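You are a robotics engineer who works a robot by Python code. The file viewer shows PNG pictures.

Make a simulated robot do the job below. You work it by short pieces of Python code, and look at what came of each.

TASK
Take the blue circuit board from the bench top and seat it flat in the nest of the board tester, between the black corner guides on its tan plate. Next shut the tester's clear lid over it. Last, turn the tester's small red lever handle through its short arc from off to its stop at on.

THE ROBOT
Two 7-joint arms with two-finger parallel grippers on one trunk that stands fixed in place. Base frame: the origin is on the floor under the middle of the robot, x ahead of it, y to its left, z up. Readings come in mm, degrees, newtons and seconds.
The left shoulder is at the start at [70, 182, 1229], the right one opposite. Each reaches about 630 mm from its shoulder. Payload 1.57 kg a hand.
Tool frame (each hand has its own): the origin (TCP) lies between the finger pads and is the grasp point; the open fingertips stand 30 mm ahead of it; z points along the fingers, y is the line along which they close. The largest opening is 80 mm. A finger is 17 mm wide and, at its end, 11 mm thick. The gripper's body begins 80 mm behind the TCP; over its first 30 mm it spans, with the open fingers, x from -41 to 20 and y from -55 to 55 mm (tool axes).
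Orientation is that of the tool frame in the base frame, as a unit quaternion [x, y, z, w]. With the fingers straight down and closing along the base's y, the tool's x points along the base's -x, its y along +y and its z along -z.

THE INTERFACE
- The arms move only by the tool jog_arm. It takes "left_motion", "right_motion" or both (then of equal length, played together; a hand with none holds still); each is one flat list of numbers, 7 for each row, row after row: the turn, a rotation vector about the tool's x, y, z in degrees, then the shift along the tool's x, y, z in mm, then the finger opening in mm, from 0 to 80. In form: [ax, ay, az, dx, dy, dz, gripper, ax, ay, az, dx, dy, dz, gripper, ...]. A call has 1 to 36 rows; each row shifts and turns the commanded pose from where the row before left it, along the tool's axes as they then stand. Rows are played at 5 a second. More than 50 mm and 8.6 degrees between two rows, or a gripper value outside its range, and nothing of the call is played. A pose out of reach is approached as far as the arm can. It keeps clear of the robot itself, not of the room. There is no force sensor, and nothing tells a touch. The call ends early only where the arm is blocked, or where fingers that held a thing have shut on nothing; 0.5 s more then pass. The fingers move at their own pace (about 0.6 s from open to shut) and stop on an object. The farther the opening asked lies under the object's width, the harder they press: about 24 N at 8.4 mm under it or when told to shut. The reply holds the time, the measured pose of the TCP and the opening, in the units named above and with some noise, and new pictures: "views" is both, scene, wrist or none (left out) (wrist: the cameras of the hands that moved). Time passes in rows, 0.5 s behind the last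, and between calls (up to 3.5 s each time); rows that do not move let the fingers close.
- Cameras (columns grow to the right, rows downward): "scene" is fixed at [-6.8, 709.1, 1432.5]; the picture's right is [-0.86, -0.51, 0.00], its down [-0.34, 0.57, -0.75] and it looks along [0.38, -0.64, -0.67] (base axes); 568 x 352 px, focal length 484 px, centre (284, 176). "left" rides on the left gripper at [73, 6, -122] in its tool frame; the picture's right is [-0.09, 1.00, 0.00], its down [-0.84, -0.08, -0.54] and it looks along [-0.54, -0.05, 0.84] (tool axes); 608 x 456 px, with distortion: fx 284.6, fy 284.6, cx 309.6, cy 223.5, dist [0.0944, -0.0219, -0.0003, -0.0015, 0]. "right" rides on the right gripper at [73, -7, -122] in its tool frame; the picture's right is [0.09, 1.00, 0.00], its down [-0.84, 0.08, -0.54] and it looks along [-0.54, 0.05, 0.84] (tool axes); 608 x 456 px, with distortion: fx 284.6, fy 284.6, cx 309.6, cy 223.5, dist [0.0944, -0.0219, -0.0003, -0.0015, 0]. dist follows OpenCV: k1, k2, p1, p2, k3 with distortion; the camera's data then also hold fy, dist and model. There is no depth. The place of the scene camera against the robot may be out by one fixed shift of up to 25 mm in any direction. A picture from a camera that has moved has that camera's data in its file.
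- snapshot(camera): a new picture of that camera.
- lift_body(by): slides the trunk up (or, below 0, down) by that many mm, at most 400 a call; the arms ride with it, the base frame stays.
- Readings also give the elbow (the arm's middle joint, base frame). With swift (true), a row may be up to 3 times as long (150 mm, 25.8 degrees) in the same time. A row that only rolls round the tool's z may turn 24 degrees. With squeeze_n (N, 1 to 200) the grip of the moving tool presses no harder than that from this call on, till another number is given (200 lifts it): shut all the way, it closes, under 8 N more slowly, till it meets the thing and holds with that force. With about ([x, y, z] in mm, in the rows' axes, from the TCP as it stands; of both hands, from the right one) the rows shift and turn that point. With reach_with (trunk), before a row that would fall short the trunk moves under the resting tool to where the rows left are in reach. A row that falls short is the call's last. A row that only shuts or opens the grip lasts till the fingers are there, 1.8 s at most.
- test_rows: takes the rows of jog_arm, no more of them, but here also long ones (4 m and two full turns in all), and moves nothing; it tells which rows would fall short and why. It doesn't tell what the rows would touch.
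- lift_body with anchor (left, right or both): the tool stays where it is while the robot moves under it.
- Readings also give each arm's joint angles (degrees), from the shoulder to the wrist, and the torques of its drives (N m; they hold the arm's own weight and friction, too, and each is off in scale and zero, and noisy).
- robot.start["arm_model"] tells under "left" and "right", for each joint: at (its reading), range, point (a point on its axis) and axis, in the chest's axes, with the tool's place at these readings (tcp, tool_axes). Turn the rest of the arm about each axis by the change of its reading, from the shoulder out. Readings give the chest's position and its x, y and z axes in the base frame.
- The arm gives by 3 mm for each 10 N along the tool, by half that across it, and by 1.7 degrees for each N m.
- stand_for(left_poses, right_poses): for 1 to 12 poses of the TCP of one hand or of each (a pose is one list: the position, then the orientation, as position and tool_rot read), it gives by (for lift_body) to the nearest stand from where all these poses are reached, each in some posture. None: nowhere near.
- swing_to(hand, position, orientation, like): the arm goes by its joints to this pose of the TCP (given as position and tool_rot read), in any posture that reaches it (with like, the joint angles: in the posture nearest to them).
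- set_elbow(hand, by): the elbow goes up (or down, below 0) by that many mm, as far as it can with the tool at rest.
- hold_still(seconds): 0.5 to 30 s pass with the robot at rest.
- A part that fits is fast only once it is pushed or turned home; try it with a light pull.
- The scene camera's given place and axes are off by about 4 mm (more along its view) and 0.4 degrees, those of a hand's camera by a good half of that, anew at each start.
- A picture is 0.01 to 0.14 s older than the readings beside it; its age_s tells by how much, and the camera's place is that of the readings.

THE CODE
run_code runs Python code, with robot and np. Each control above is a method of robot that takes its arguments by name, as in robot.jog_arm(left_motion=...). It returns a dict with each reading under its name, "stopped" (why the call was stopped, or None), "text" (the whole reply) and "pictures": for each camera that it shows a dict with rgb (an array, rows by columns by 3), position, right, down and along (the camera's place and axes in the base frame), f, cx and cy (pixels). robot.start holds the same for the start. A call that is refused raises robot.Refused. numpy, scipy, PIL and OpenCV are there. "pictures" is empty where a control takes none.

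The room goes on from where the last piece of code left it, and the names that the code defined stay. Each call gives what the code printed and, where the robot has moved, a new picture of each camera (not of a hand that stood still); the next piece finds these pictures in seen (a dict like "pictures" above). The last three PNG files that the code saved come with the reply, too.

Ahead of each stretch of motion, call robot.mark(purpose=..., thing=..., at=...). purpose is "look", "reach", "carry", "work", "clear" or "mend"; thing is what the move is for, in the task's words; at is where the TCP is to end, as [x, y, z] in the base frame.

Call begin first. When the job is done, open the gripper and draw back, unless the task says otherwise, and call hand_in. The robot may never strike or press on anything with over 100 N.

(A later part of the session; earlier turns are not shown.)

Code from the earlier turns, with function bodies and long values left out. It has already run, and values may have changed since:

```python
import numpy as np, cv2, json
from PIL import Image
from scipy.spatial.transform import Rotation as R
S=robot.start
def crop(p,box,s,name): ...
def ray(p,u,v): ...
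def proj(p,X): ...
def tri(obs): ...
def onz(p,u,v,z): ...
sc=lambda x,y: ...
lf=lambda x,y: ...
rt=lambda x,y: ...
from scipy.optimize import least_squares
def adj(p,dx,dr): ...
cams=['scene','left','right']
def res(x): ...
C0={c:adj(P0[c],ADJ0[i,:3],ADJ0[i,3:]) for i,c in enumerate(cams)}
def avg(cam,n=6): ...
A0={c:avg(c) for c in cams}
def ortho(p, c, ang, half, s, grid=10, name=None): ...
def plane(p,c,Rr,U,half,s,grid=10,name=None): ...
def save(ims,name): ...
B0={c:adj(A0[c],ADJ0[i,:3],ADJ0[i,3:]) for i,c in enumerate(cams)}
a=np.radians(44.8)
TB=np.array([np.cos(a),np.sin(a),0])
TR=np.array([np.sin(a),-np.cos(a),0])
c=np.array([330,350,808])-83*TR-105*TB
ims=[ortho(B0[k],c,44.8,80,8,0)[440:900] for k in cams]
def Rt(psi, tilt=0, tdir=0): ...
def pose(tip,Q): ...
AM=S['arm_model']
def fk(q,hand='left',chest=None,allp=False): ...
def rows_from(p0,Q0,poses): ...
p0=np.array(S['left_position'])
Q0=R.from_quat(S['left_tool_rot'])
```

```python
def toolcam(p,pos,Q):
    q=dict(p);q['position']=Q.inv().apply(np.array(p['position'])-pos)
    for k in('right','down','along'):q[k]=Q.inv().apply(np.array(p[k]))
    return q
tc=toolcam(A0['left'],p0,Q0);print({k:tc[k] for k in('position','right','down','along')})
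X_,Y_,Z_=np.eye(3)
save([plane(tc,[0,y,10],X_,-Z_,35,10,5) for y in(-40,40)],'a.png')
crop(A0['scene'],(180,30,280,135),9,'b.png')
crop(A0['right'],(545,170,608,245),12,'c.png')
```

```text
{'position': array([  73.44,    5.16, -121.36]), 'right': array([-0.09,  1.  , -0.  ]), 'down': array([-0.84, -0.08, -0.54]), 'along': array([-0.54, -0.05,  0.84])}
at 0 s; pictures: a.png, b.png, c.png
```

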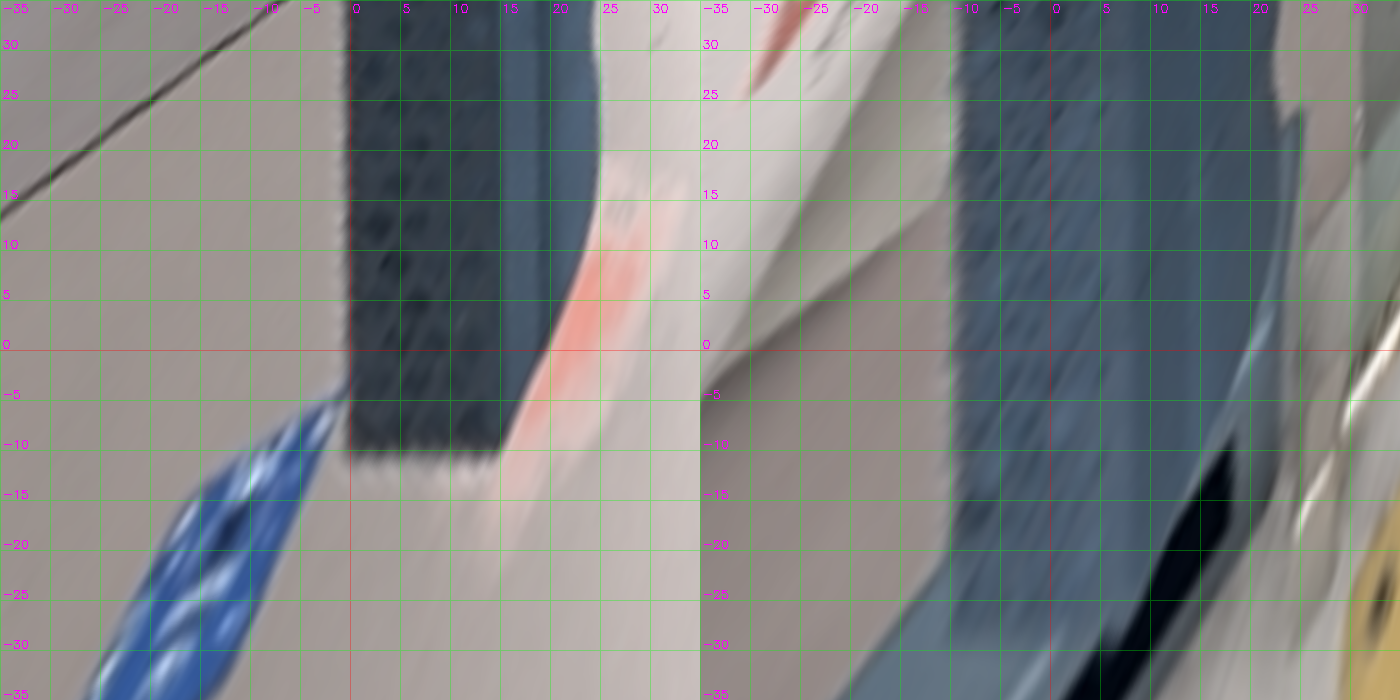

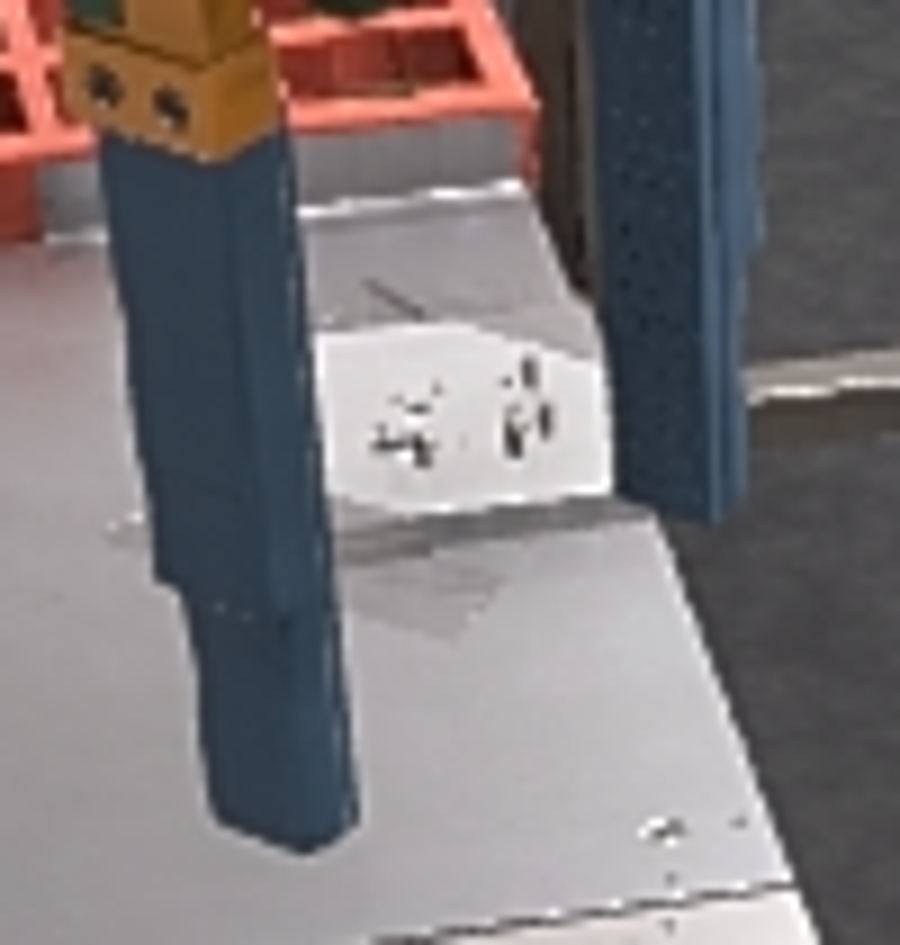

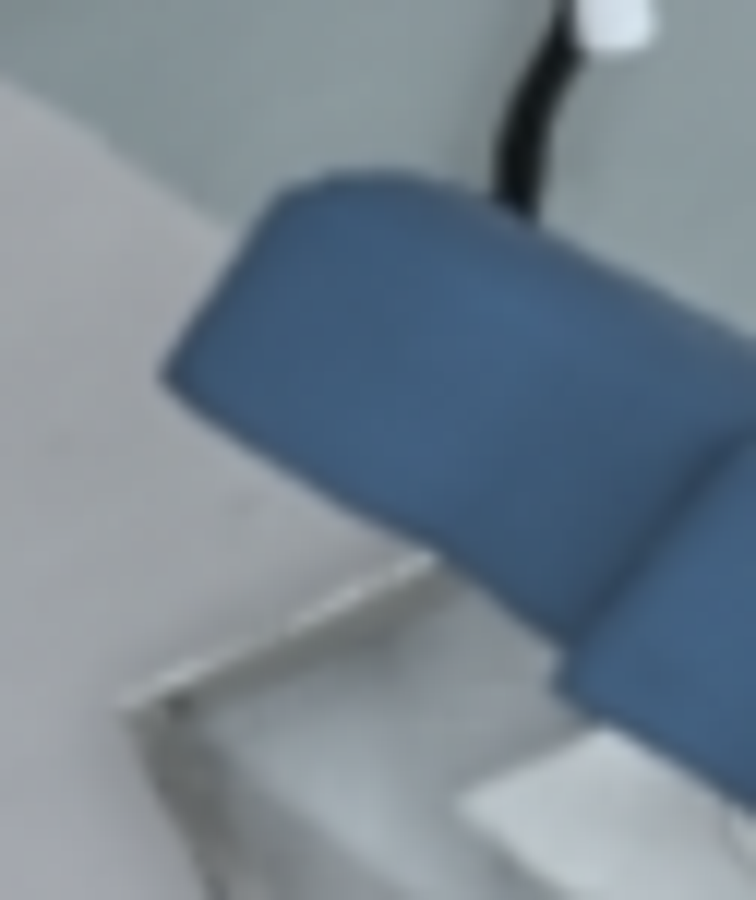

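```python
def cropg(p,box,s,step=5):
    im=Image.fromarray(p['rgb']).crop(box);im=np.array(im.resize((int(im.width*s),int(im.height*s)),Image.BICUBIC))
    ov=im.copy()
    for u in range(-(-box[0]//step)*step,box[2],step):
        k=int((u-box[0]+.5)*s);cv2.line(ov,(k,0),(k,im.shape[0]),(0,255,0),1)
    for v in range(-(-box[1]//step)*step,box[3],step):
        k=int((v-box[1]+.5)*s);cv2.line(ov,(0,k),(im.shape[1],k),(0,255,0),1)
    im=cv2.addWeighted(ov,.25,im,.75,0)
    for u in range(-(-box[0]//step)*step,box[2],step):cv2.putText(im,str(u),(int((u-box[0]+.5)*s)+2,12),0,.4,(255,0,255),1)
    for v in range(-(-box[1]//step)*step,box[3],step):cv2.putText(im,str(v),(2,int((v-box[1]+.5)*s)-2),0,.4,(255,0,255),1)
    return im
save([cropg(A0['left'],(205,155,255,220),14),cropg(A0['left'],(365,155,415,220),14)],'a.png')
save([cropg(A0['right'],(205,155,255,220),14),cropg(A0['right'],(365,155,415,220),14)],'b.png')
tcr=toolcam(A0['right'],np.array(S['right_position']),R.from_quat(S['right_tool_rot']))
cs=[[8.5,-40,30],[-8.5,-40,30],[8.5,40,30],[-8.5,40,30]]
print(proj(tc,cs),proj(tcr,cs),tcr['position'])
```

```text
[[241.25 180.62]
 [247.63 206.42]
 [382.02 168.48]
 [380.54 195.57]] [[238.21 168.03]
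 [239.59 195.03]
 [377.84 180.14]
 [371.53 205.75]] [  73.3    -6.25 -122.89]
at 0 s; pictures: a.png, b.png
```

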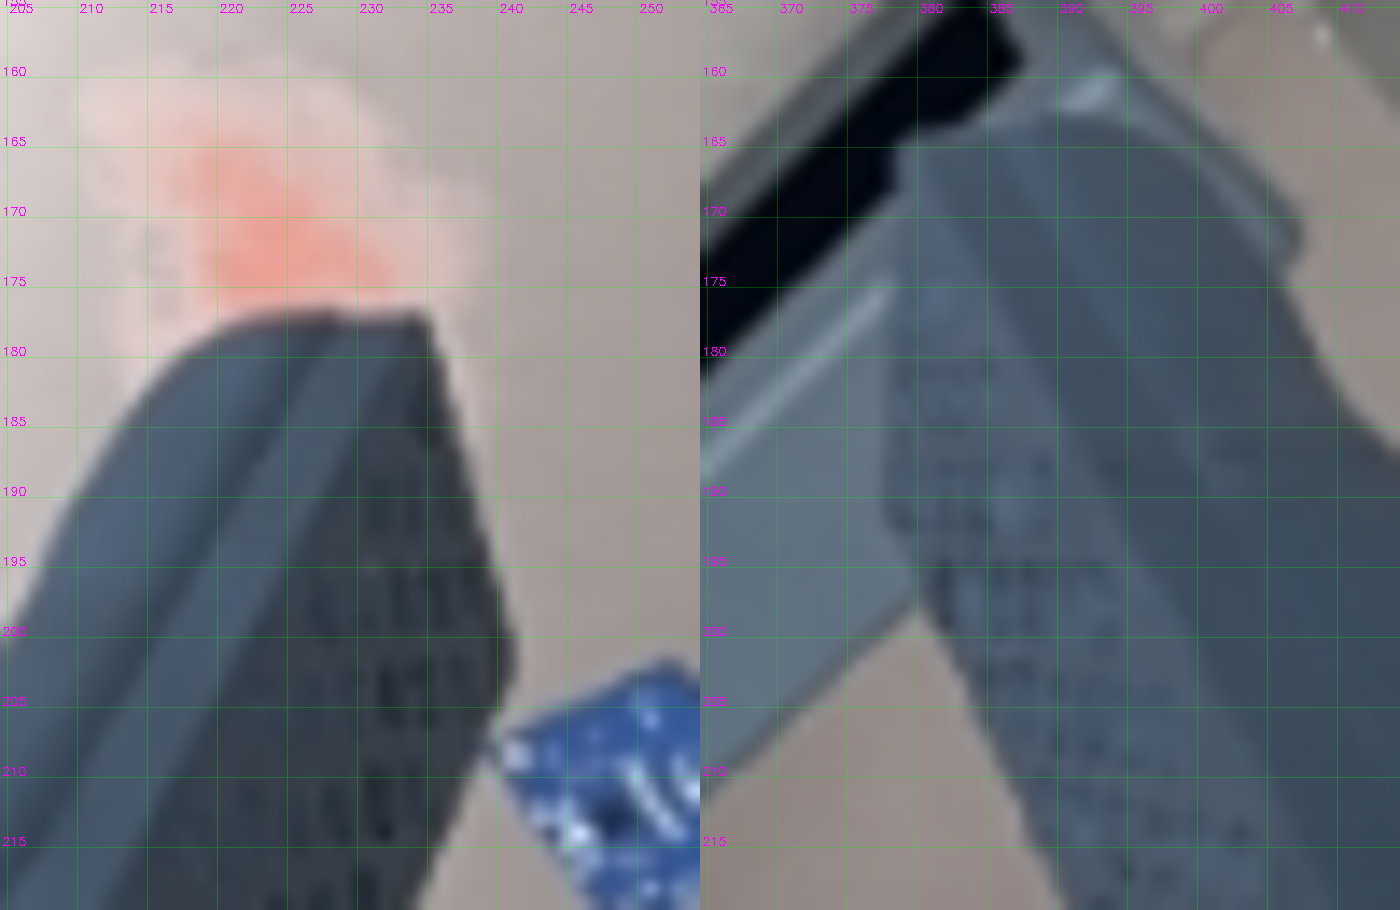

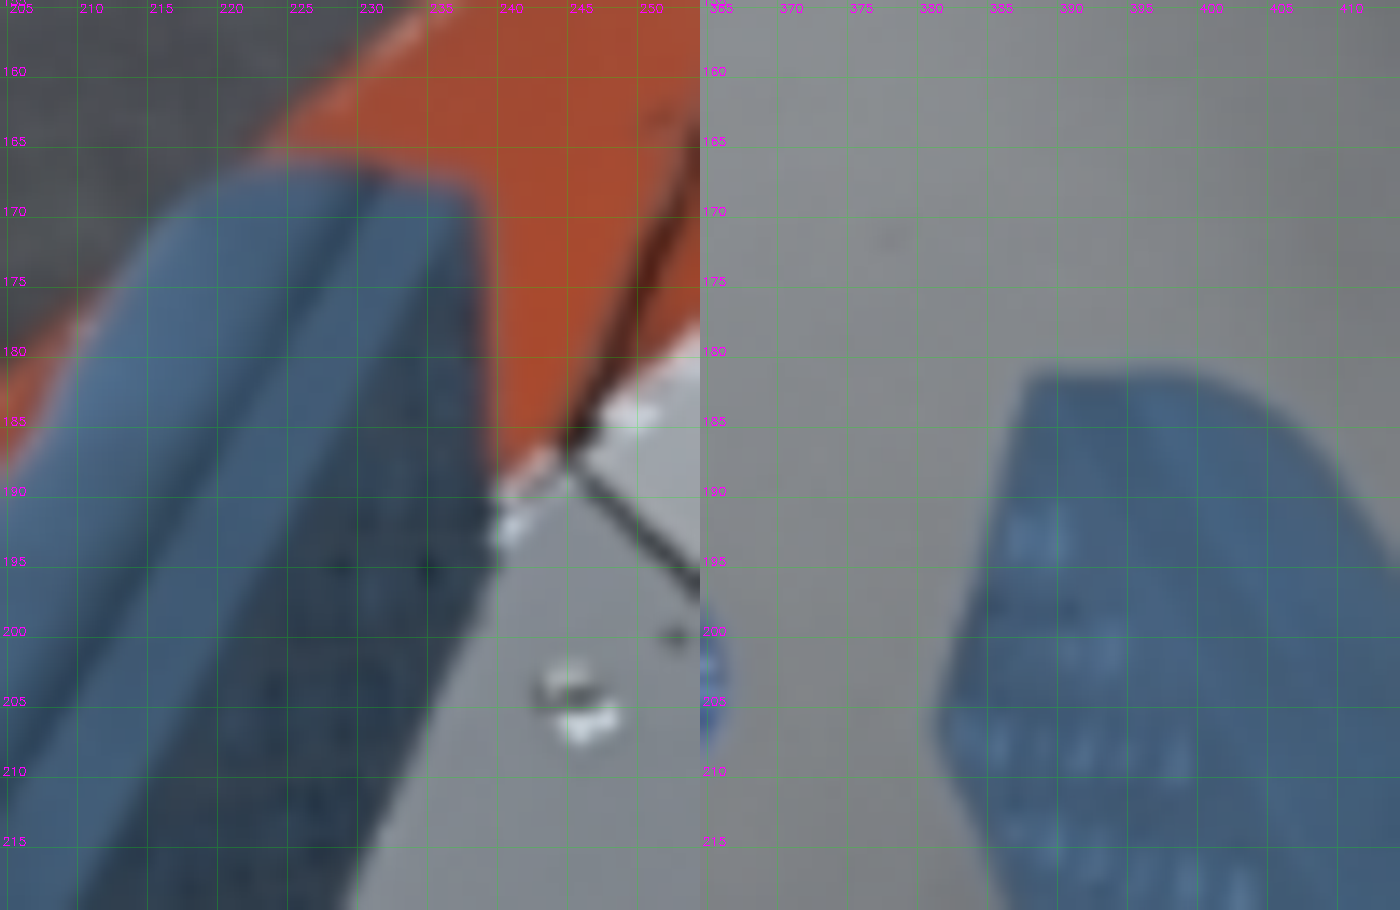

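```python
Image.fromarray(cropg(A0['scene'],(105,205,205,352),8,10)).save('a.png')
Image.fromarray(cropg(A0['left'],(375,50,545,200),7,10)).save('b.png')
sc=lambda x,y:(C0['scene'],90+x/5-.5,160+y/5-.5)
lf=lambda x,y:(C0['left'],220+x/4-.5,y/4-.5)
rt=lambda x,y:(C0['right'],320+x/4-.5,20+y/4-.5)
N0=np.array([269.8,411.8,822])
def tf(X):X=np.array(X)-N0;return np.array([X@TR,X@TB,X[2]])
for n,o in dict(knob=[sc(143,495),lf(1058,630)],lidc=[sc(228,288),lf(877,752)],h1=[sc(394,565),lf(685,552),rt(822,575)],h2=[sc(420,888),lf(945,287),rt(1125,403)],redtail=[sc(495,380),lf(462,630)],redtip=[sc(424,438),lf(543,642),rt(667,624)],post1=[sc(828,525),lf(434,245),rt(733,297)]).items():
    X,e=tri(o);print(n,X,tf(X),e)
ps=[robot.snapshot(camera='left')['pictures']['left'] for _ in range(4)]
for p in ps:print(p['position'],p['along']*100)
```

```text
knob [346.38 489.05 955.55] [ -0.85 108.77 133.55] [[0.0, 0.0], [-0.0, 0.0]]
lidc [364.01 439.5  974.85] [ 46.72  86.37 152.85] [[-1.9, -1.1], [-0.9, -2.4]]
h1 [351.38 420.06 844.51] [51.62 63.71 22.51] [[-0.4, 0.2], [-0.9, 0.5], [0.7, -0.4]]
h2 [279.05 493.89 843.06] [-51.73  64.4   21.06] [[-0.4, -0.3], [0.4, -0.4], [-0.4, -0.2]]
redtail [375.46 343.72 835.79] [122.76  27.    13.79] [[0.7, 0.3], [0.3, 0.7]]
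redtip [381.51 373.31 835.31] [106.03  52.15  13.31] [[-0.3, -0.2], [-0.0, -0.3], [-0.1, -0.0]]
post1 [253.05 338.91 837.77] [ 39.92 -63.25  15.77] [[0.6, 0.3], [-0.2, 0.9], [0.4, 0.1]]
[ 223.4  317.8 1246. ] [ 54.    -5.08 -84.02]
[ 223.4  317.8 1246. ] [ 54.    -5.08 -84.02]
[ 223.4  317.8 1246. ] [ 54.    -5.08 -84.02]
[ 223.4  317.8 1246. ] [ 54.    -5.08 -84.02]
at 0 s; pictures: a.png, b.png
```

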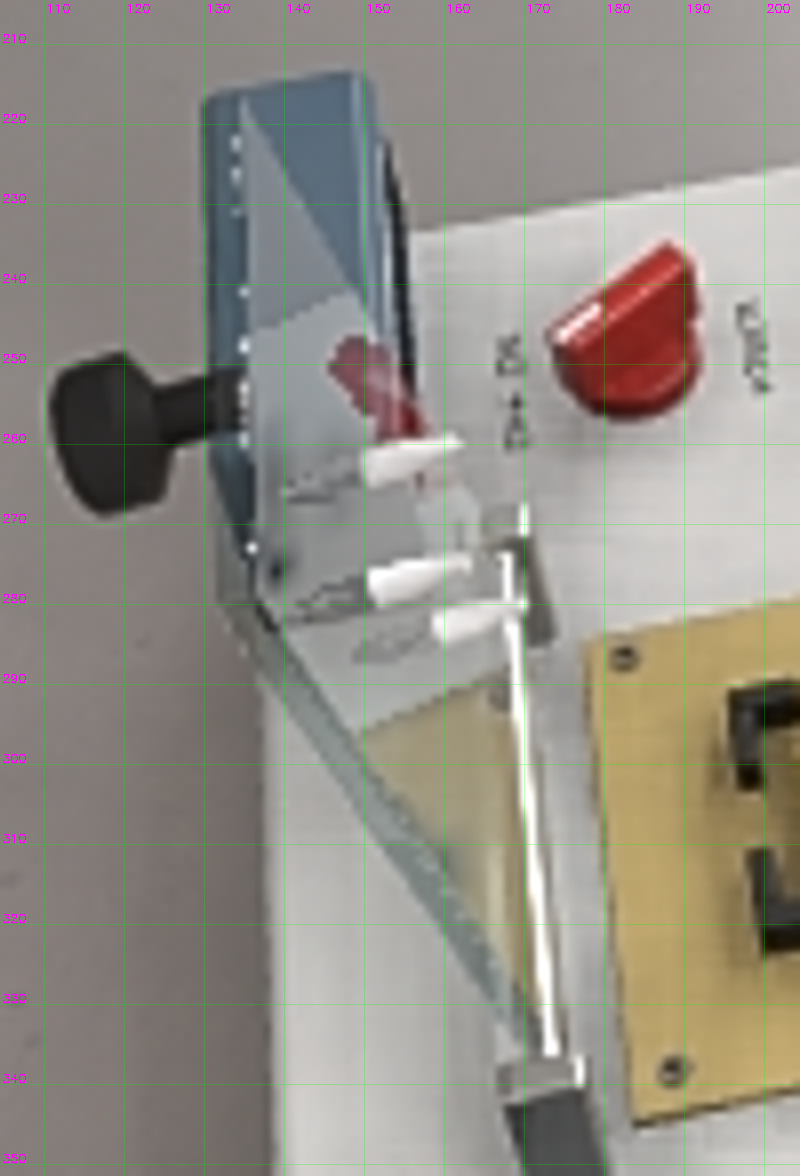

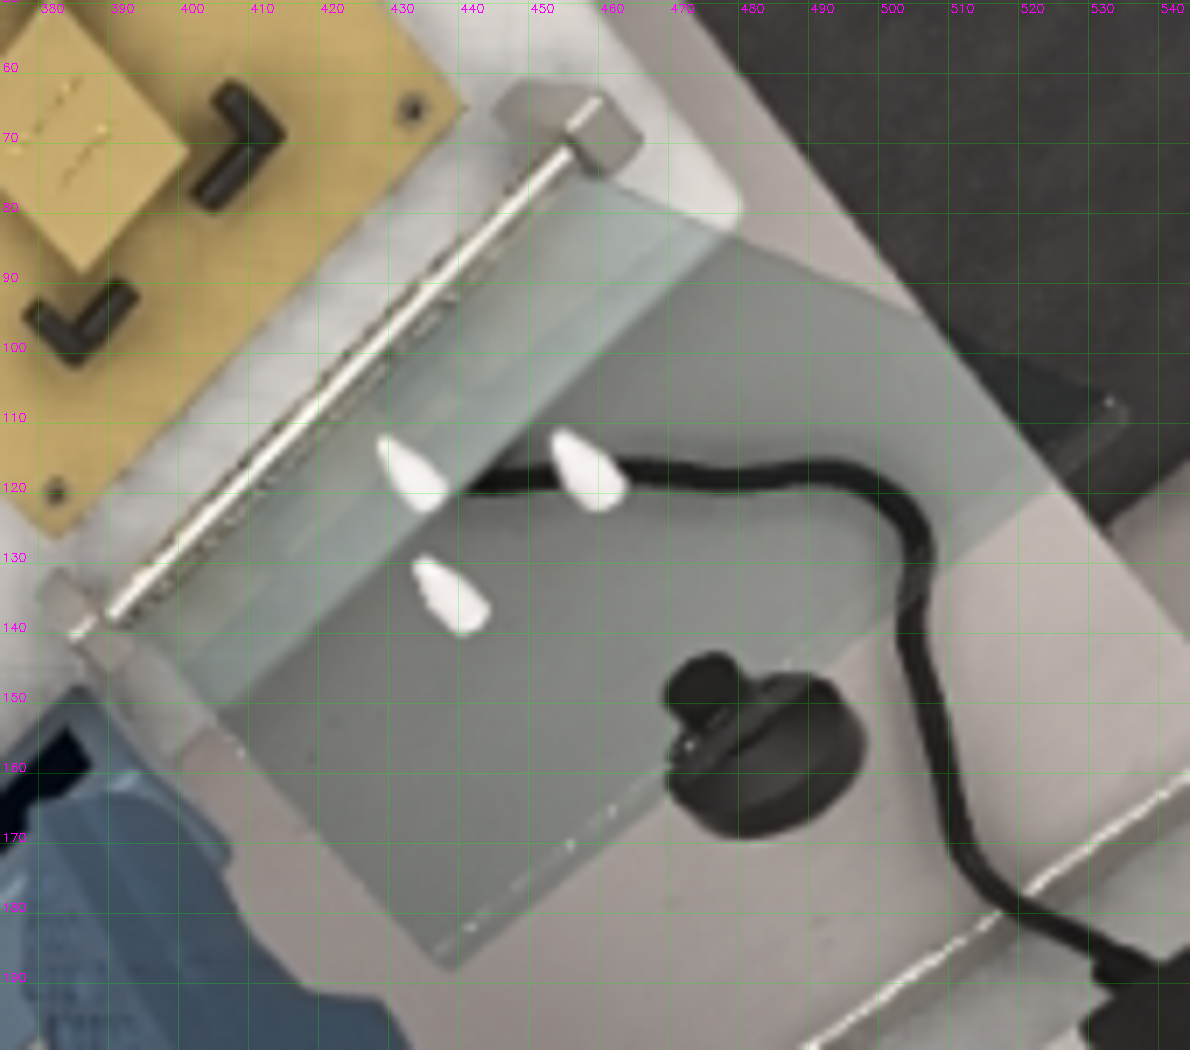

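```python
rng=np.array(AM['left']['range'])
def ik(p,Q,chest,q0,w=0.01):
    def f(q):
        t,T=fk(q,chest=chest)
        m=(q-rng.mean(1))/(rng[:,1]-rng[:,0])*2
        return np.r_[t-p,np.degrees((R.from_matrix(T)*Q.inv()).as_rotvec())*3,(q-q0)*w*.3,m**3*1.0]
    s=least_squares(f,np.clip(q0,rng[:,0]+1,rng[:,1]-1),bounds=(rng[:,0],rng[:,1]))
    return s.x,np.linalg.norm(s.fun[:6])
def tcp(tip,Q):return np.array(tip,float)-Q.apply([0,0,30])
keys=dict(pre=([485,168,830],Rt(19,25,19)),pick=([512,177,745],Rt(19,25,19)),mid=([380,280,890],Rt(-13,25,-13)),above=(N0+[0,0,50],Rt(-45,25,-45)),nest=(N0,Rt(-45,25,-45)),
 preknob=([340,483,1000],Rt(45,10,45)),knob=([348,491,945],Rt(45,10,45)),shut=(N0-55*TB+[0,0,35],Rt(45,10,45)),off=([379,360,820],Rt(75)),on=([379,360,820],Rt(15)))
for dz in(-100,-140,-180):
    ch=np.array([2.5,2.8,1228.2+dz]);q=np.array([40,60,-30,90,100,-90,30.]);print(dz)
    for k,(tip,Q) in keys.items():
        q,e=ik(tcp(tip,Q),Q,ch,q);print('  %-8s'%k,q.round(0),round(e,1),fk(q,chest=ch,allp=True)[2][3].round(0))
print(robot.stand_for(left_poses=[pose(*v) for v in keys.values()])['text'])
```

```text
-100
  pre      [ 71.  34. -83.  88.  50. -79.  76.] 0.0 [ 254.  285. 1067.]
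  pick     [ 57.  22. -74.  60.  39. -64.  64.] 0.0 [ 250.  245. 1019.]
  mid      [ 55.  87. -59. 122.  76. -64.  24.] 0.0 [ 103.  399. 1119.]
  above    [ 74. 109. -91.  90. 120. -65. -74.] 0.0 [  23.  396. 1142.]
  nest     [ 68. 104. -99.  85. 128. -53. -82.] 0.0 [  41.  400. 1137.]
  preknob  [-19. 117.  10.  65. 113. -83.  28.] 0.0 [ 124.  374. 1220.]
  knob     [-30. 112.  16.  66. 109. -75.  29.] 0.0 [ 132.  383. 1193.]
  shut     [ 30. 117. -59. 132.  80. -52.  74.] 0.0 [  38.  385. 1206.]
  off      [ 69.  64. -78.  74.  83. -81.  84.] 0.0 [ 179.  370. 1093.]
  on       [ 71.  64. -81.  74.  85. -80.  24.] 0.0 [ 180.  370. 1096.]
-140
  pre      [ 81.  35. -87.  92.  58. -82.  78.] 0.0 [ 259.  290. 1059.]
  pick     [ 64.  27. -80.  70.  46. -70.  68.] 0.0 [ 256.  262. 1004.]
  mid      [ 68.  87. -62. 122.  83. -73.  23.] 0.0 [ 104.  399. 1087.]
  above    [ 76. 111. -82.  91. 118. -75. -69.] 0.0 [  17.  395. 1105.]
  nest     [ 74. 108. -93.  89. 121. -63. -75.] 0.0 [  25.  397. 1101.]
  preknob  [-21. 122.  15.  56. 116. -90.  24.] 0.0 [ 133.  365. 1193.]
  knob     [-28. 115.  18.  61. 111. -82.  26.] 0.0 [ 135.  377. 1167.]
  shut     [ 43. 120. -57. 133.  90. -64.  67.] 0.0 [  15.  380. 1166.]
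  off      [ 80.  66. -84.  77.  87. -87.  85.] 0.0 [ 177.  373. 1073.]
  on       [ 82.  66. -87.  77.  88. -86.  25.] 0.0 [ 177.  374. 1076.]
-180
  pre      [ 90.  36. -91.  93.  66. -83.  78.] 0.0 [ 260.  292. 1050.]
  pick     [ 73.  30. -85.  76.  53. -73.  70.] 0.0 [262. 273. 992.]
  mid      [ 84.  85. -67. 120.  89. -82.  22.] 0.0 [ 110.  398. 1053.]
  above    [ 73. 111. -70.  90. 119. -83. -66.] 0.0 [  17.  394. 1073.]
  nest     [ 75. 110. -84.  91. 119. -72. -70.] 0.0 [  18.  395. 1065.]
  preknob  [-27. 127.  22.  42. 117. -98.  17.] 0.0 [ 152.  350. 1164.]
  knob     [-29. 120.  23.  52. 112. -90.  22.] 0.0 [ 143.  367. 1141.]
  shut     [ 49. 122. -50. 132.  98. -74.  63.] 0.0 [   4.  377. 1126.]
  off      [ 91.  67. -89.  77.  90. -92.  85.] 0.0 [ 177.  374. 1052.]
  on       [ 93.  67. -92.  77.  91. -91.  25.] 0.0 [ 177.  374. 1054.]
by: -100.0
at 0 s; pictures: scene
```

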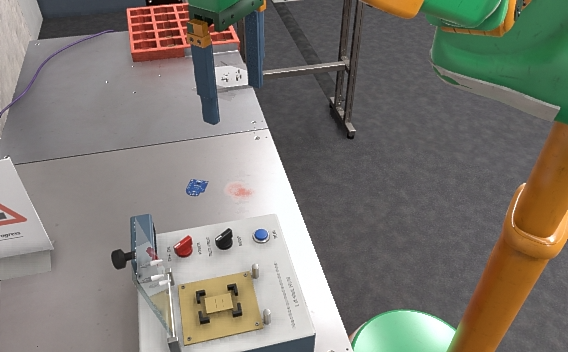

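```python
LOG=[]
def rec(r,name,cams=('left','scene','right'),n=4):
    global cur
    cur=r
    d=dict(name=name,r=r,pos=np.array(r['left_position']),Q=R.from_quat(r['left_tool_rot']))
    for c in cams:d[c]=avg(c,n)
    LOG.append(d);return d
LOG.append(dict(name='start',r=S,pos=p0,Q=Q0,**A0))
robot.mark(purpose='reach',thing='blue circuit board',at=[497,172,772])
r=robot.lift_body(by=-100);print(r['text'])
d=rec(r,'low')
t=toolcam(d['left'],d['pos'],d['Q']);print(t['position'],t['along']*100,tc['along']*100)
Qg=Rt(19,25,19)
print(robot.test_rows(left_motion=rows_from(d['pos'],d['Q'],[(tcp([485,168,830],Qg),Qg,70),(tcp([512,177,745],Qg),Qg,70)]))['text'])
```

```text
time_s: 1.8
left_position: [297.2, 311.5, 1025.7]
left_tool_rot: [0.0, 1.0, -0.001, -0.001]
left_gripper_width: 79.9
left_joint angles: [-7.9, 113.8, 19.6, 109.7, 115.8, -91.7, 25.9]
left_joint torques: [2.02, 3.03, 3.43, -0.94, -0.04, 0.07, -0.01]
left_elbow: [103.5, 379.8, 1220.8]
right_position: [273.9, 53.3, 1099.2]
right_tool_rot: [0.0, 1.0, -0.001, -0.001]
right_gripper_width: 80.0
right_joint angles: [121.4, -5.1, -76.9, 77.1, -60.7, 105.0, -90.2]
right_joint torques: [3.39, 1.82, 3.52, -0.83, -0.04, -0.14, -0.11]
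right_elbow: [251.5, -142.3, 1244.2]
trunk travel left (down, up): [-767.0, 173.0]
chest position: [2.0, 1.4, 1128.8]
chest axes: [[1.0, 0.0, -0.0017], [0.0, 1.0, -0.0018], [0.0017, 0.0018, 1.0]]
[  72.74    6.36 -121.97] [-53.97  -4.89  84.05] [-54.17  -4.91  83.92]
left hand would fall short: row 1, 2 (row 1: joint 1, 2 at its end (1 is at the shoulder); short by 46.0 mm and 5.0 degrees; another posture of the arm reaches the last pose; with reach_with the robot looks for a place from which the rows are in reach)
at 2 s; pictures: scene, right, left
```

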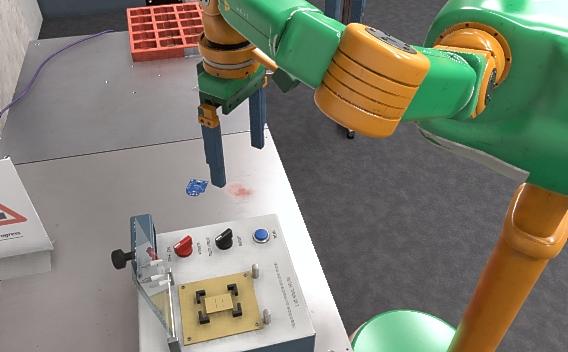

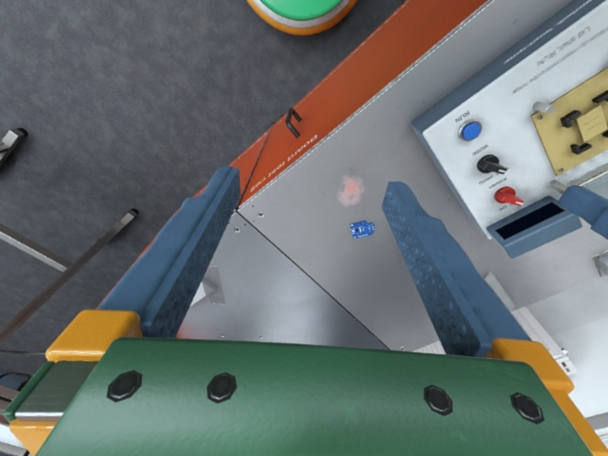

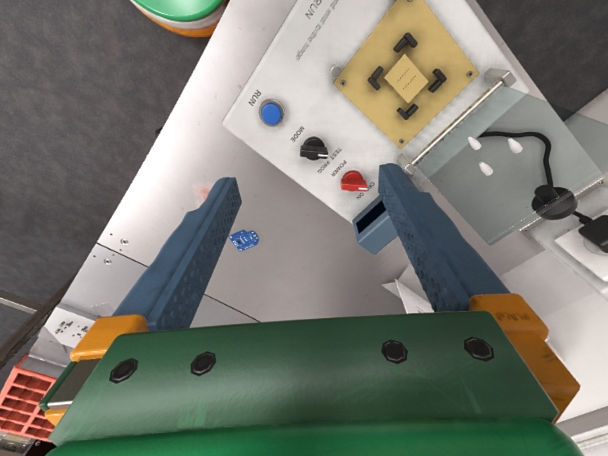

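```python
for k in('left','right'):
    for e in LOG:print(k,e[k]['position'],e[k]['along']*100,e[k]['right']*100)
ch=np.array([2.3,2.0,1128.5])
qa=np.array(cur['left_joint angles'])
Qg=Rt(19,25,19)
pre=np.array([511,176,743])-Qg.apply([0,0,1])*75
qb,e=ik(tcp(pre,Qg),Qg,ch,np.array([60,34,-75,88,50,-79,76.]));print(pre,qb,e)
for s in np.linspace(0,1,11):
    t,T,ps=fk(qa+(qb-qa)*s,chest=ch,allp=True)
    print(round(s,1),'tip',(t+T[:,2]*30).round(),tf(t+T[:,2]*30).round(),'cam',(t+T@[73,6,-122]).round(),'wrist',ps[5].round(),'elbow',ps[3].round())
```

```text
left [ 223.4  317.8 1246. ] [ 54.    -5.08 -84.02] [ 9.16 99.58 -0.13]
left [ 224.7  318.1 1147.8] [ 53.8   -5.06 -84.15] [ 9.21 99.57 -0.11]
right [ 201.2   46.8 1321.3] [ 53.94   5.13 -84.05] [-9.28 99.57  0.13]
right [ 200.2   46.7 1220.7] [ 53.82   5.19 -84.12] [-9.4  99.56  0.12]
[481.03 165.68 810.97] [ 68.41  33.16 -84.29  87.53  47.77 -76.77  77.92] 0.0015866069361082532
0.0 tip [294. 309. 996.] [ 90. -55. 174.] cam [ 221.  315. 1148.] wrist [ 294.  309. 1236.] elbow [ 104.  378. 1220.]
0.1 tip [300. 335. 972.] [ 76. -32. 150.] cam [ 220.  332. 1120.] wrist [ 289.  344. 1211.] elbow [  92.  391. 1192.]
0.2 tip [306. 349. 940.] [ 70. -18. 118.] cam [ 225.  340. 1087.] wrist [ 288.  367. 1178.] elbow [  88.  398. 1161.]
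0.3 tip [315. 350. 904.] [ 75. -12.  82.] cam [ 234.  337. 1052.] wrist [ 294.  376. 1142.] elbow [  93.  400. 1129.]
0.4 tip [327. 339. 869.] [ 92. -11.  47.] cam [ 249.  324. 1017.] wrist [ 306.  370. 1106.] elbow [ 105.  396. 1100.]
0.5 tip [343. 317. 837.] [119. -15.  15.] cam [267. 300. 987.] wrist [ 322.  349. 1074.] elbow [ 123.  388. 1075.]
0.6 tip [364. 289. 813.] [153. -20.  -9.] cam [286. 270. 961.] wrist [ 342.  317. 1050.] elbow [ 147.  374. 1057.]
0.7 tip [388. 257. 797.] [193. -25. -25.] cam [306. 234. 942.] wrist [ 360.  275. 1034.] elbow [ 174.  356. 1046.]
0.8 tip [415. 226. 790.] [235. -28. -32.] cam [324. 196. 929.] wrist [ 374.  228. 1027.] elbow [ 202.  334. 1043.]
0.9 tip [447. 195. 795.] [279. -27. -27.] cam [340. 161. 921.] wrist [ 383.  179. 1026.] elbow [ 229.  310. 1048.]
1.0 tip [481. 166. 811.] [323. -24. -11.] cam [356. 129. 918.] wrist [ 385.  133. 1028.] elbow [ 252.  283. 1060.]
at 2 s; pictures: none, as the robot has not moved
```

```python
for tip,Qm,qs in (([425,220,925],Rt(14,18,14),[65,55,-65,100,70,-85,60.]),([430,215,940],Rt(14,18,14),[55,50,-55,100,70,-85,60.])):
    qb,e=ik(tcp(tip,Qm),Qm,ch,np.array(qs),w=.1);print(qb,e)
    for s in np.linspace(0,1,11):
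        t,T,ps=fk(qa+(qb-qa)*s,chest=ch,allp=True)
        print(round(s,1),'tip',(t+T[:,2]*30).round(),tf(t+T[:,2]*30).round(),'f+',tf(t+T@[0,52,30]).round(),'cam',(t+T@[73,6,-122]).round(),'wrist',ps[5].round(),'elbow',ps[3].round())
```

```text
[ 77.05  52.98 -66.95 107.43  69.82 -96.63  63.41] 0.011336674718003446
0.0 tip [294. 309. 996.] [ 90. -55. 174.] f+ [ 53. -19. 175.] cam [ 221.  315. 1148.] wrist [ 294.  309. 1236.] elbow [ 104.  378. 1220.]
0.1 tip [293. 327. 984.] [ 77. -43. 162.] f+ [ 35. -12. 161.] cam [ 215.  327. 1134.] wrist [ 285.  333. 1224.] elbow [  91.  388. 1200.]
0.2 tip [295. 336. 968.] [ 71. -36. 146.] f+ [ 26.  -9. 143.] cam [ 213.  333. 1116.] wrist [ 280.  349. 1207.] elbow [  85.  395. 1177.]
0.3 tip [299. 337. 950.] [ 74. -32. 128.] f+ [ 28.  -8. 123.] cam [ 217.  332. 1097.] wrist [ 281.  357. 1189.] elbow [  85.  399. 1154.]
0.4 tip [309. 330. 933.] [ 86. -30. 111.] f+ [ 39.  -9. 104.] cam [ 225.  325. 1079.] wrist [ 287.  356. 1170.] elbow [  93.  400. 1132.]
0.5 tip [322. 316. 918.] [105. -30.  96.] f+ [ 57. -10.  88.] cam [ 237.  312. 1064.] wrist [ 298.  346. 1155.] elbow [ 106.  397. 1113.]
0.6 tip [339. 298. 908.] [129. -31.  86.] f+ [ 82. -11.  78.] cam [ 252.  294. 1052.] wrist [ 311.  328. 1145.] elbow [ 124.  392. 1099.]
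0.7 tip [359. 278. 903.] [158. -31.  81.] f+ [111. -10.  74.] cam [ 268.  272. 1045.] wrist [ 326.  302. 1140.] elbow [ 146.  384. 1090.]
0.8 tip [380. 257. 904.] [187. -31.  82.] f+ [141.  -8.  76.] cam [ 284.  248. 1042.] wrist [ 339.  272. 1140.] elbow [ 170.  373. 1088.]
0.9 tip [402. 238. 911.] [217. -29.  89.] f+ [171.  -4.  86.] cam [ 298.  223. 1043.] wrist [ 348.  238. 1145.] elbow [ 194.  359. 1093.]
1.0 tip [425. 220. 925.] [245. -25. 103.] f+ [201.   2. 103.] cam [ 311.  198. 1047.] wrist [ 353.  202. 1153.] elbow [ 216.  344. 1105.]
[  74.86   49.03  -59.6   105.08   68.22 -102.68   61.68] 0.015729791284489127
0.0 tip [294. 309. 996.] [ 90. -55. 174.] f+ [ 53. -19. 175.] cam [ 221.  315. 1148.] wrist [ 294.  309. 1236.] elbow [ 104.  378. 1220.]
0.1 tip [293. 328. 985.] [ 76. -43. 163.] f+ [ 35. -11. 162.] cam [ 215.  328. 1135.] wrist [ 285.  333. 1225.] elbow [  91.  389. 1199.]
0.2 tip [295. 337. 970.] [ 71. -35. 148.] f+ [ 26.  -8. 145.] cam [ 213.  334. 1118.] wrist [ 280.  350. 1209.] elbow [  85.  396. 1175.]
0.3 tip [300. 338. 953.] [ 74. -31. 131.] f+ [ 28.  -7. 125.] cam [ 217.  334. 1100.] wrist [ 281.  358. 1191.] elbow [  87.  399. 1150.]
0.4 tip [310. 331. 936.] [ 86. -29. 114.] f+ [ 39.  -7. 107.] cam [ 226.  327. 1083.] wrist [ 288.  358. 1174.] elbow [  95.  400. 1127.]
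0.5 tip [324. 317. 923.] [105. -28. 101.] f+ [58. -8. 93.] cam [ 239.  315. 1068.] wrist [ 299.  348. 1160.] elbow [ 110.  396. 1107.]
0.6 tip [342. 299. 914.] [130. -28.  92.] f+ [83. -8. 83.] cam [ 255.  296. 1058.] wrist [ 314.  329. 1150.] elbow [ 129.  390. 1093.]
0.7 tip [362. 278. 910.] [160. -29.  88.] f+ [113.  -7.  81.] cam [ 272.  274. 1053.] wrist [ 330.  304. 1147.] elbow [ 152.  380. 1084.]
0.8 tip [384. 257. 913.] [191. -28.  91.] f+ [144.  -5.  85.] cam [ 288.  248. 1052.] wrist [ 343.  272. 1149.] elbow [ 177.  367. 1082.]
0.9 tip [407. 235. 923.] [222. -27. 101.] f+ [177.  -2.  98.] cam [ 303.  221. 1055.] wrist [ 353.  236. 1157.] elbow [ 202.  352. 1087.]
1.0 tip [430. 215. 940.] [253. -25. 118.] f+ [208.   2. 118.] cam [ 316.  193. 1062.] wrist [ 358.  197. 1168.] elbow [ 225.  334. 1099.]
at 2 s; pictures: none, as the robot has not moved
```

```python
r=robot.swing_to(hand='left',position=[float(x) for x in tcp(tip,Qm)],orientation=[float(x) for x in Qm.as_quat()],like=[float(x) for x in qb]);print(r['text'])
d=rec(r,'way')
print(robot.test_rows(left_motion=rows_from(d['pos'],d['Q'],[(tcp(pre,Qg),Qg,70),(tcp([518,179,745],Qg),Qg,70)]))['text'])
```

```text
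time_s: 5.1
left_position: [421.5, 213.5, 967.8]
left_tool_rot: [-0.122, 0.98, 0.018, 0.156]
left_gripper_width: 79.9
left_joint angles: [73.2, 48.7, -57.4, 106.5, 67.1, -104.0, 62.3]
left_joint torques: [4.39, 0.85, 4.5, 0.56, -0.12, 0.07, 0.06]
left_elbow: [224.4, 332.6, 1097.2]
right_position: [274.7, 52.8, 1098.3]
right_tool_rot: [0.0, 1.0, -0.001, -0.001]
right_gripper_width: 80.0
right_joint angles: [121.4, -5.2, -76.9, 77.2, -60.7, 104.9, -90.1]
right_joint torques: [3.89, 2.49, 3.98, -1.05, 0.02, -0.07, -0.08]
right_elbow: [251.5, -142.3, 1244.2]
trunk travel left (down, up): [-767.0, 173.0]
chest position: [2.4, 1.3, 1129.3]
chest axes: [[1.0, 0.0, -0.0026], [0.0, 1.0, -0.0015], [0.0026, 0.0015, 1.0]]
every row is in reach
at 5 s; pictures: scene, left
```

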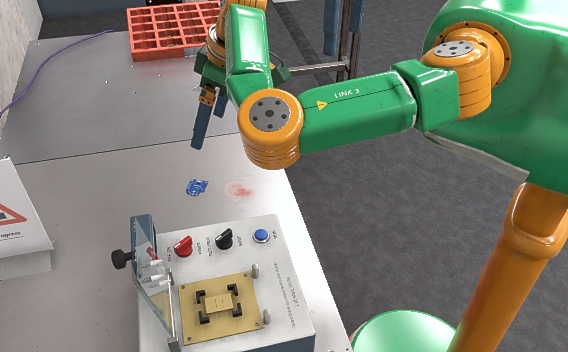

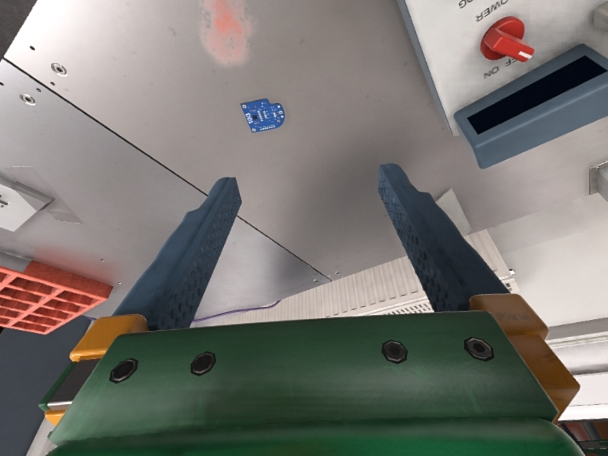

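```python
def blue(p,near):
    im=p['rgb'].astype(float);u,v=proj(p,near)[0]
    m=((im[...,2]-im[...,0])>35).astype(np.uint8)
    m=cv2.morphologyEx(m,cv2.MORPH_CLOSE,np.ones((3,3)))
    n,l,st,c=cv2.connectedComponentsWithStats(m)
    k=min([i for i in range(1,n) if st[i,4]>60],key=lambda i:np.hypot(*(c[i]-[u,v])))
    return c[k]
save([ortho(LOG[i][c],[509.2,175.7,741],109,40,7) for i,c in((1,'left'),(2,'left'),(1,'right'))],'a.png')
crop(d['left'],(230,85,300,145),14,'b.png')
t=toolcam(d['left'],d['pos'],d['Q']);print(t['position'],t['along']*100,tcp(tip,Qm))
```

```text
[  74.24    5.52 -121.54] [-54.04  -5.14  83.98] [421.   212.76 968.53]
at 5 s; pictures: a.png, b.png
```

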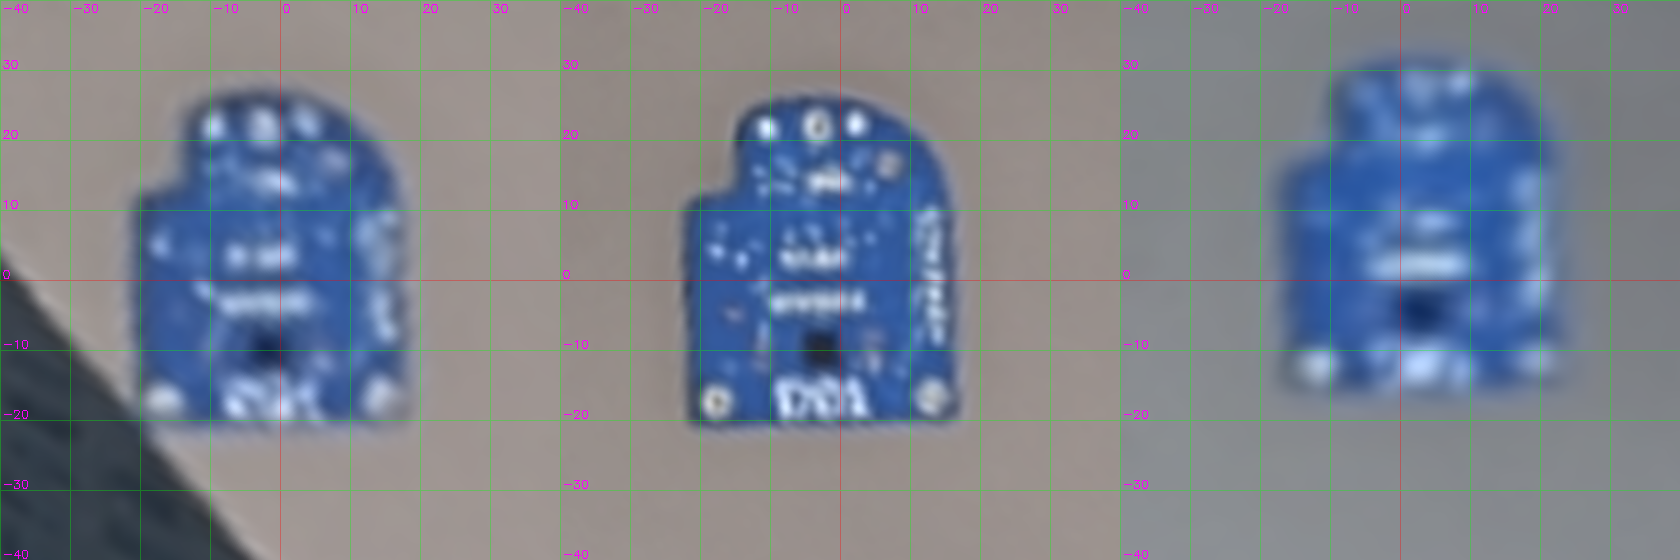

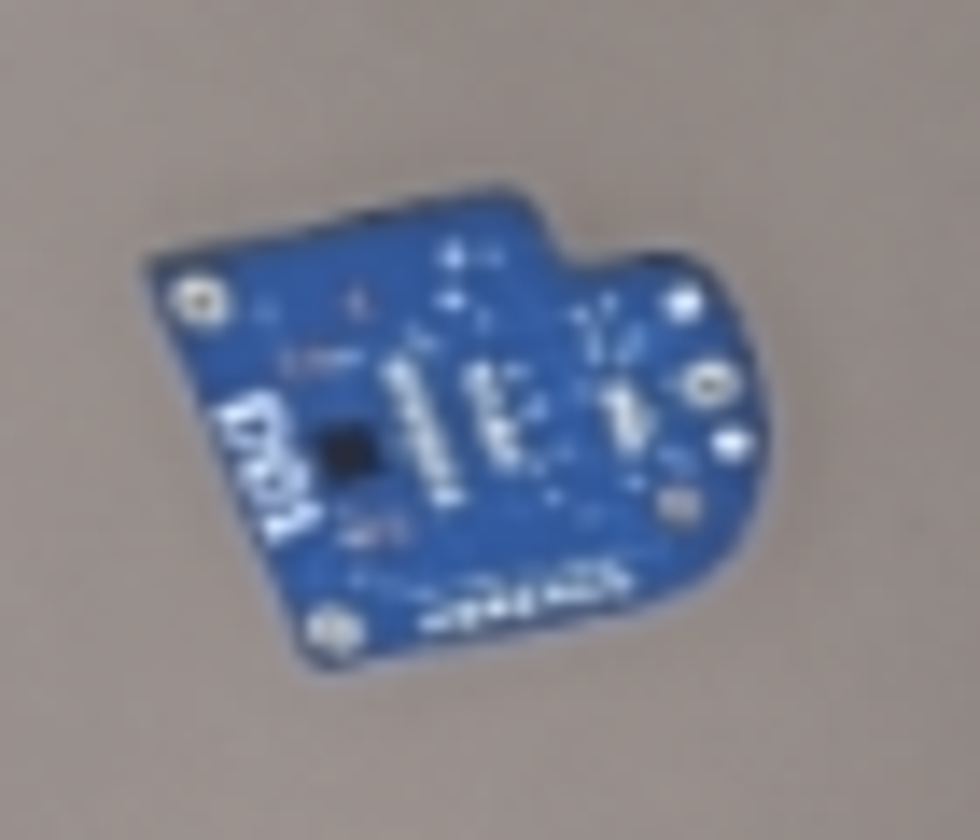

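```python
from scipy.spatial.transform import Slerp
from scipy.interpolate import CubicSpline,PchipInterpolator
cmd=dict(p=tcp(tip,Qm),Q=Qm,g=80.)
def path(wps,v=30,w=6,nmin=2,ease=True):
    # wps: list of (tcp,Q,g); smooth path from cmd
    P=np.array([cmd['p']]+[x[0] for x in wps]);Qs=R.concatenate([cmd['Q']]+[x[1] for x in wps]);G=[cmd['g']]+[x[2] for x in wps]
    seg=[max(np.linalg.norm(P[i+1]-P[i])/v,np.degrees((Qs[i].inv()*Qs[i+1]).magnitude())/w,1e-3) for i in range(len(wps))]
    T=np.r_[0,np.cumsum(seg)];n=max(nmin,int(np.ceil(T[-1]*(1.15 if ease else 1))))
    u=np.arange(1,n+1)/n
    if ease:u=.5*u+.5*(3*u**2-2*u**3)
    t=np.clip(u*T[-1],0,T[-1]);f=PchipInterpolator(T,P);sl=Slerp(T,Qs)
    return [(f(x),sl(x),float(np.interp(x,T,G))) for x in t]
def play(poses,test=False,**kw):
    global cur
    rows=rows_from(cmd['p'],cmd['Q'],poses)
    if test:return robot.test_rows(left_motion=rows)['text']
    r=robot.jog_arm(left_motion=rows,**kw);cur=r
    cmd.update(p=np.array(poses[-1][0],float),Q=poses[-1][1],g=poses[-1][2])
    print('stopped',r['stopped'],'t',r['time_s'],'pos',r['left_position'],'err',np.array(r['left_position'])-cmd['p'],'rot err',np.degrees((R.from_quat(r['left_tool_rot'])*cmd['Q'].inv()).as_rotvec()),'grip',r['left_gripper_width'])
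    print(' q',r['left_joint angles'],'tau',r['left_joint torques'],'chest',r['chest position'],'elbow',r['left_elbow'])
    return r
def hd(a):a=np.radians(a);return np.array([np.cos(a),np.sin(a),0])
Bc=np.array([509.2,175.7,741])-3*hd(19)+2.7*hd(109);print(Bc)
Qg=Rt(20,25,20)
CORN=np.array([8.5,0,30.])
def tcpc(c,Q):return np.array(c,float)-Q.apply(CORN)
ps=path([(tcpc(Bc-12*hd(20)+[0,0,45],Qg),Qg,64)])
print(len(ps),play(ps,True))
r=play(ps);d=rec(r,'pre')
```

```text
[505.48 177.28 741.  ]
7 every row is in reach
stopped None t 7.1 pos [488.3, 170.1, 817.5] err [-1.23 -1.37  0.72] rot err [-0.03  0.25  0.17] grip 65.1
 q [58.0, 27.8, -69.4, 76.7, 38.7, -77.4, 67.6] tau [4.39, 0.48, 3.95, 1.25, -0.24, 0.22, 0.01] chest [2.6, 1.0, 1129.3] elbow [244.9, 266.5, 1026.8]
at 7 s; pictures: scene, left
```

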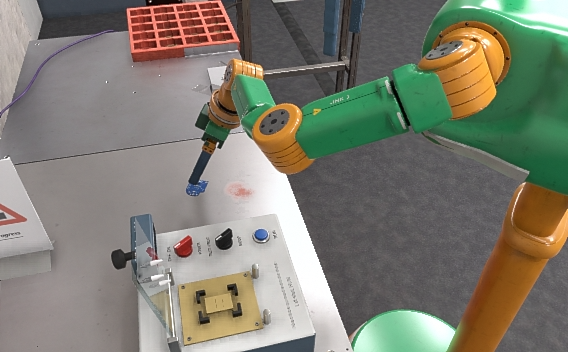

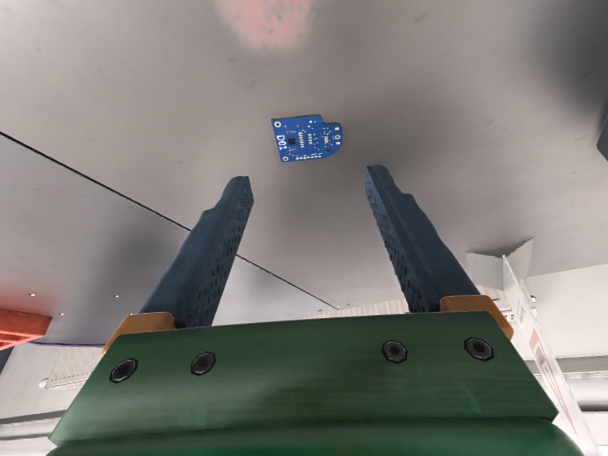

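```python
crop(d['left'],(260,100,355,172),12,'a.png')
save([cropg(d['left'],(215,155,265,220),14),cropg(d['left'],(350,155,400,220),14)],'b.png')
w=LOG[2]['left']
print(onz(w,59,69,740),onz(w,28,99,740),onz(w,226,25,740))
save([ortho(p,[450,130,740],44.8,200,1.5,50) for p in (LOG[0]['left'],LOG[2]['left'],LOG[3]['left'])],'c.png')
t=toolcam(d['left'],d['pos'],d['Q']);print(t['position'],t['along']*100)
```

```text
[490.99 -25.19 740.  ] [530.25 -71.31 740.  ] [422.95 139.86 740.  ]
[  71.42    5.79 -121.24] [-53.95  -4.91  84.06]
at 7 s; pictures: a.png, b.png, c.png
```

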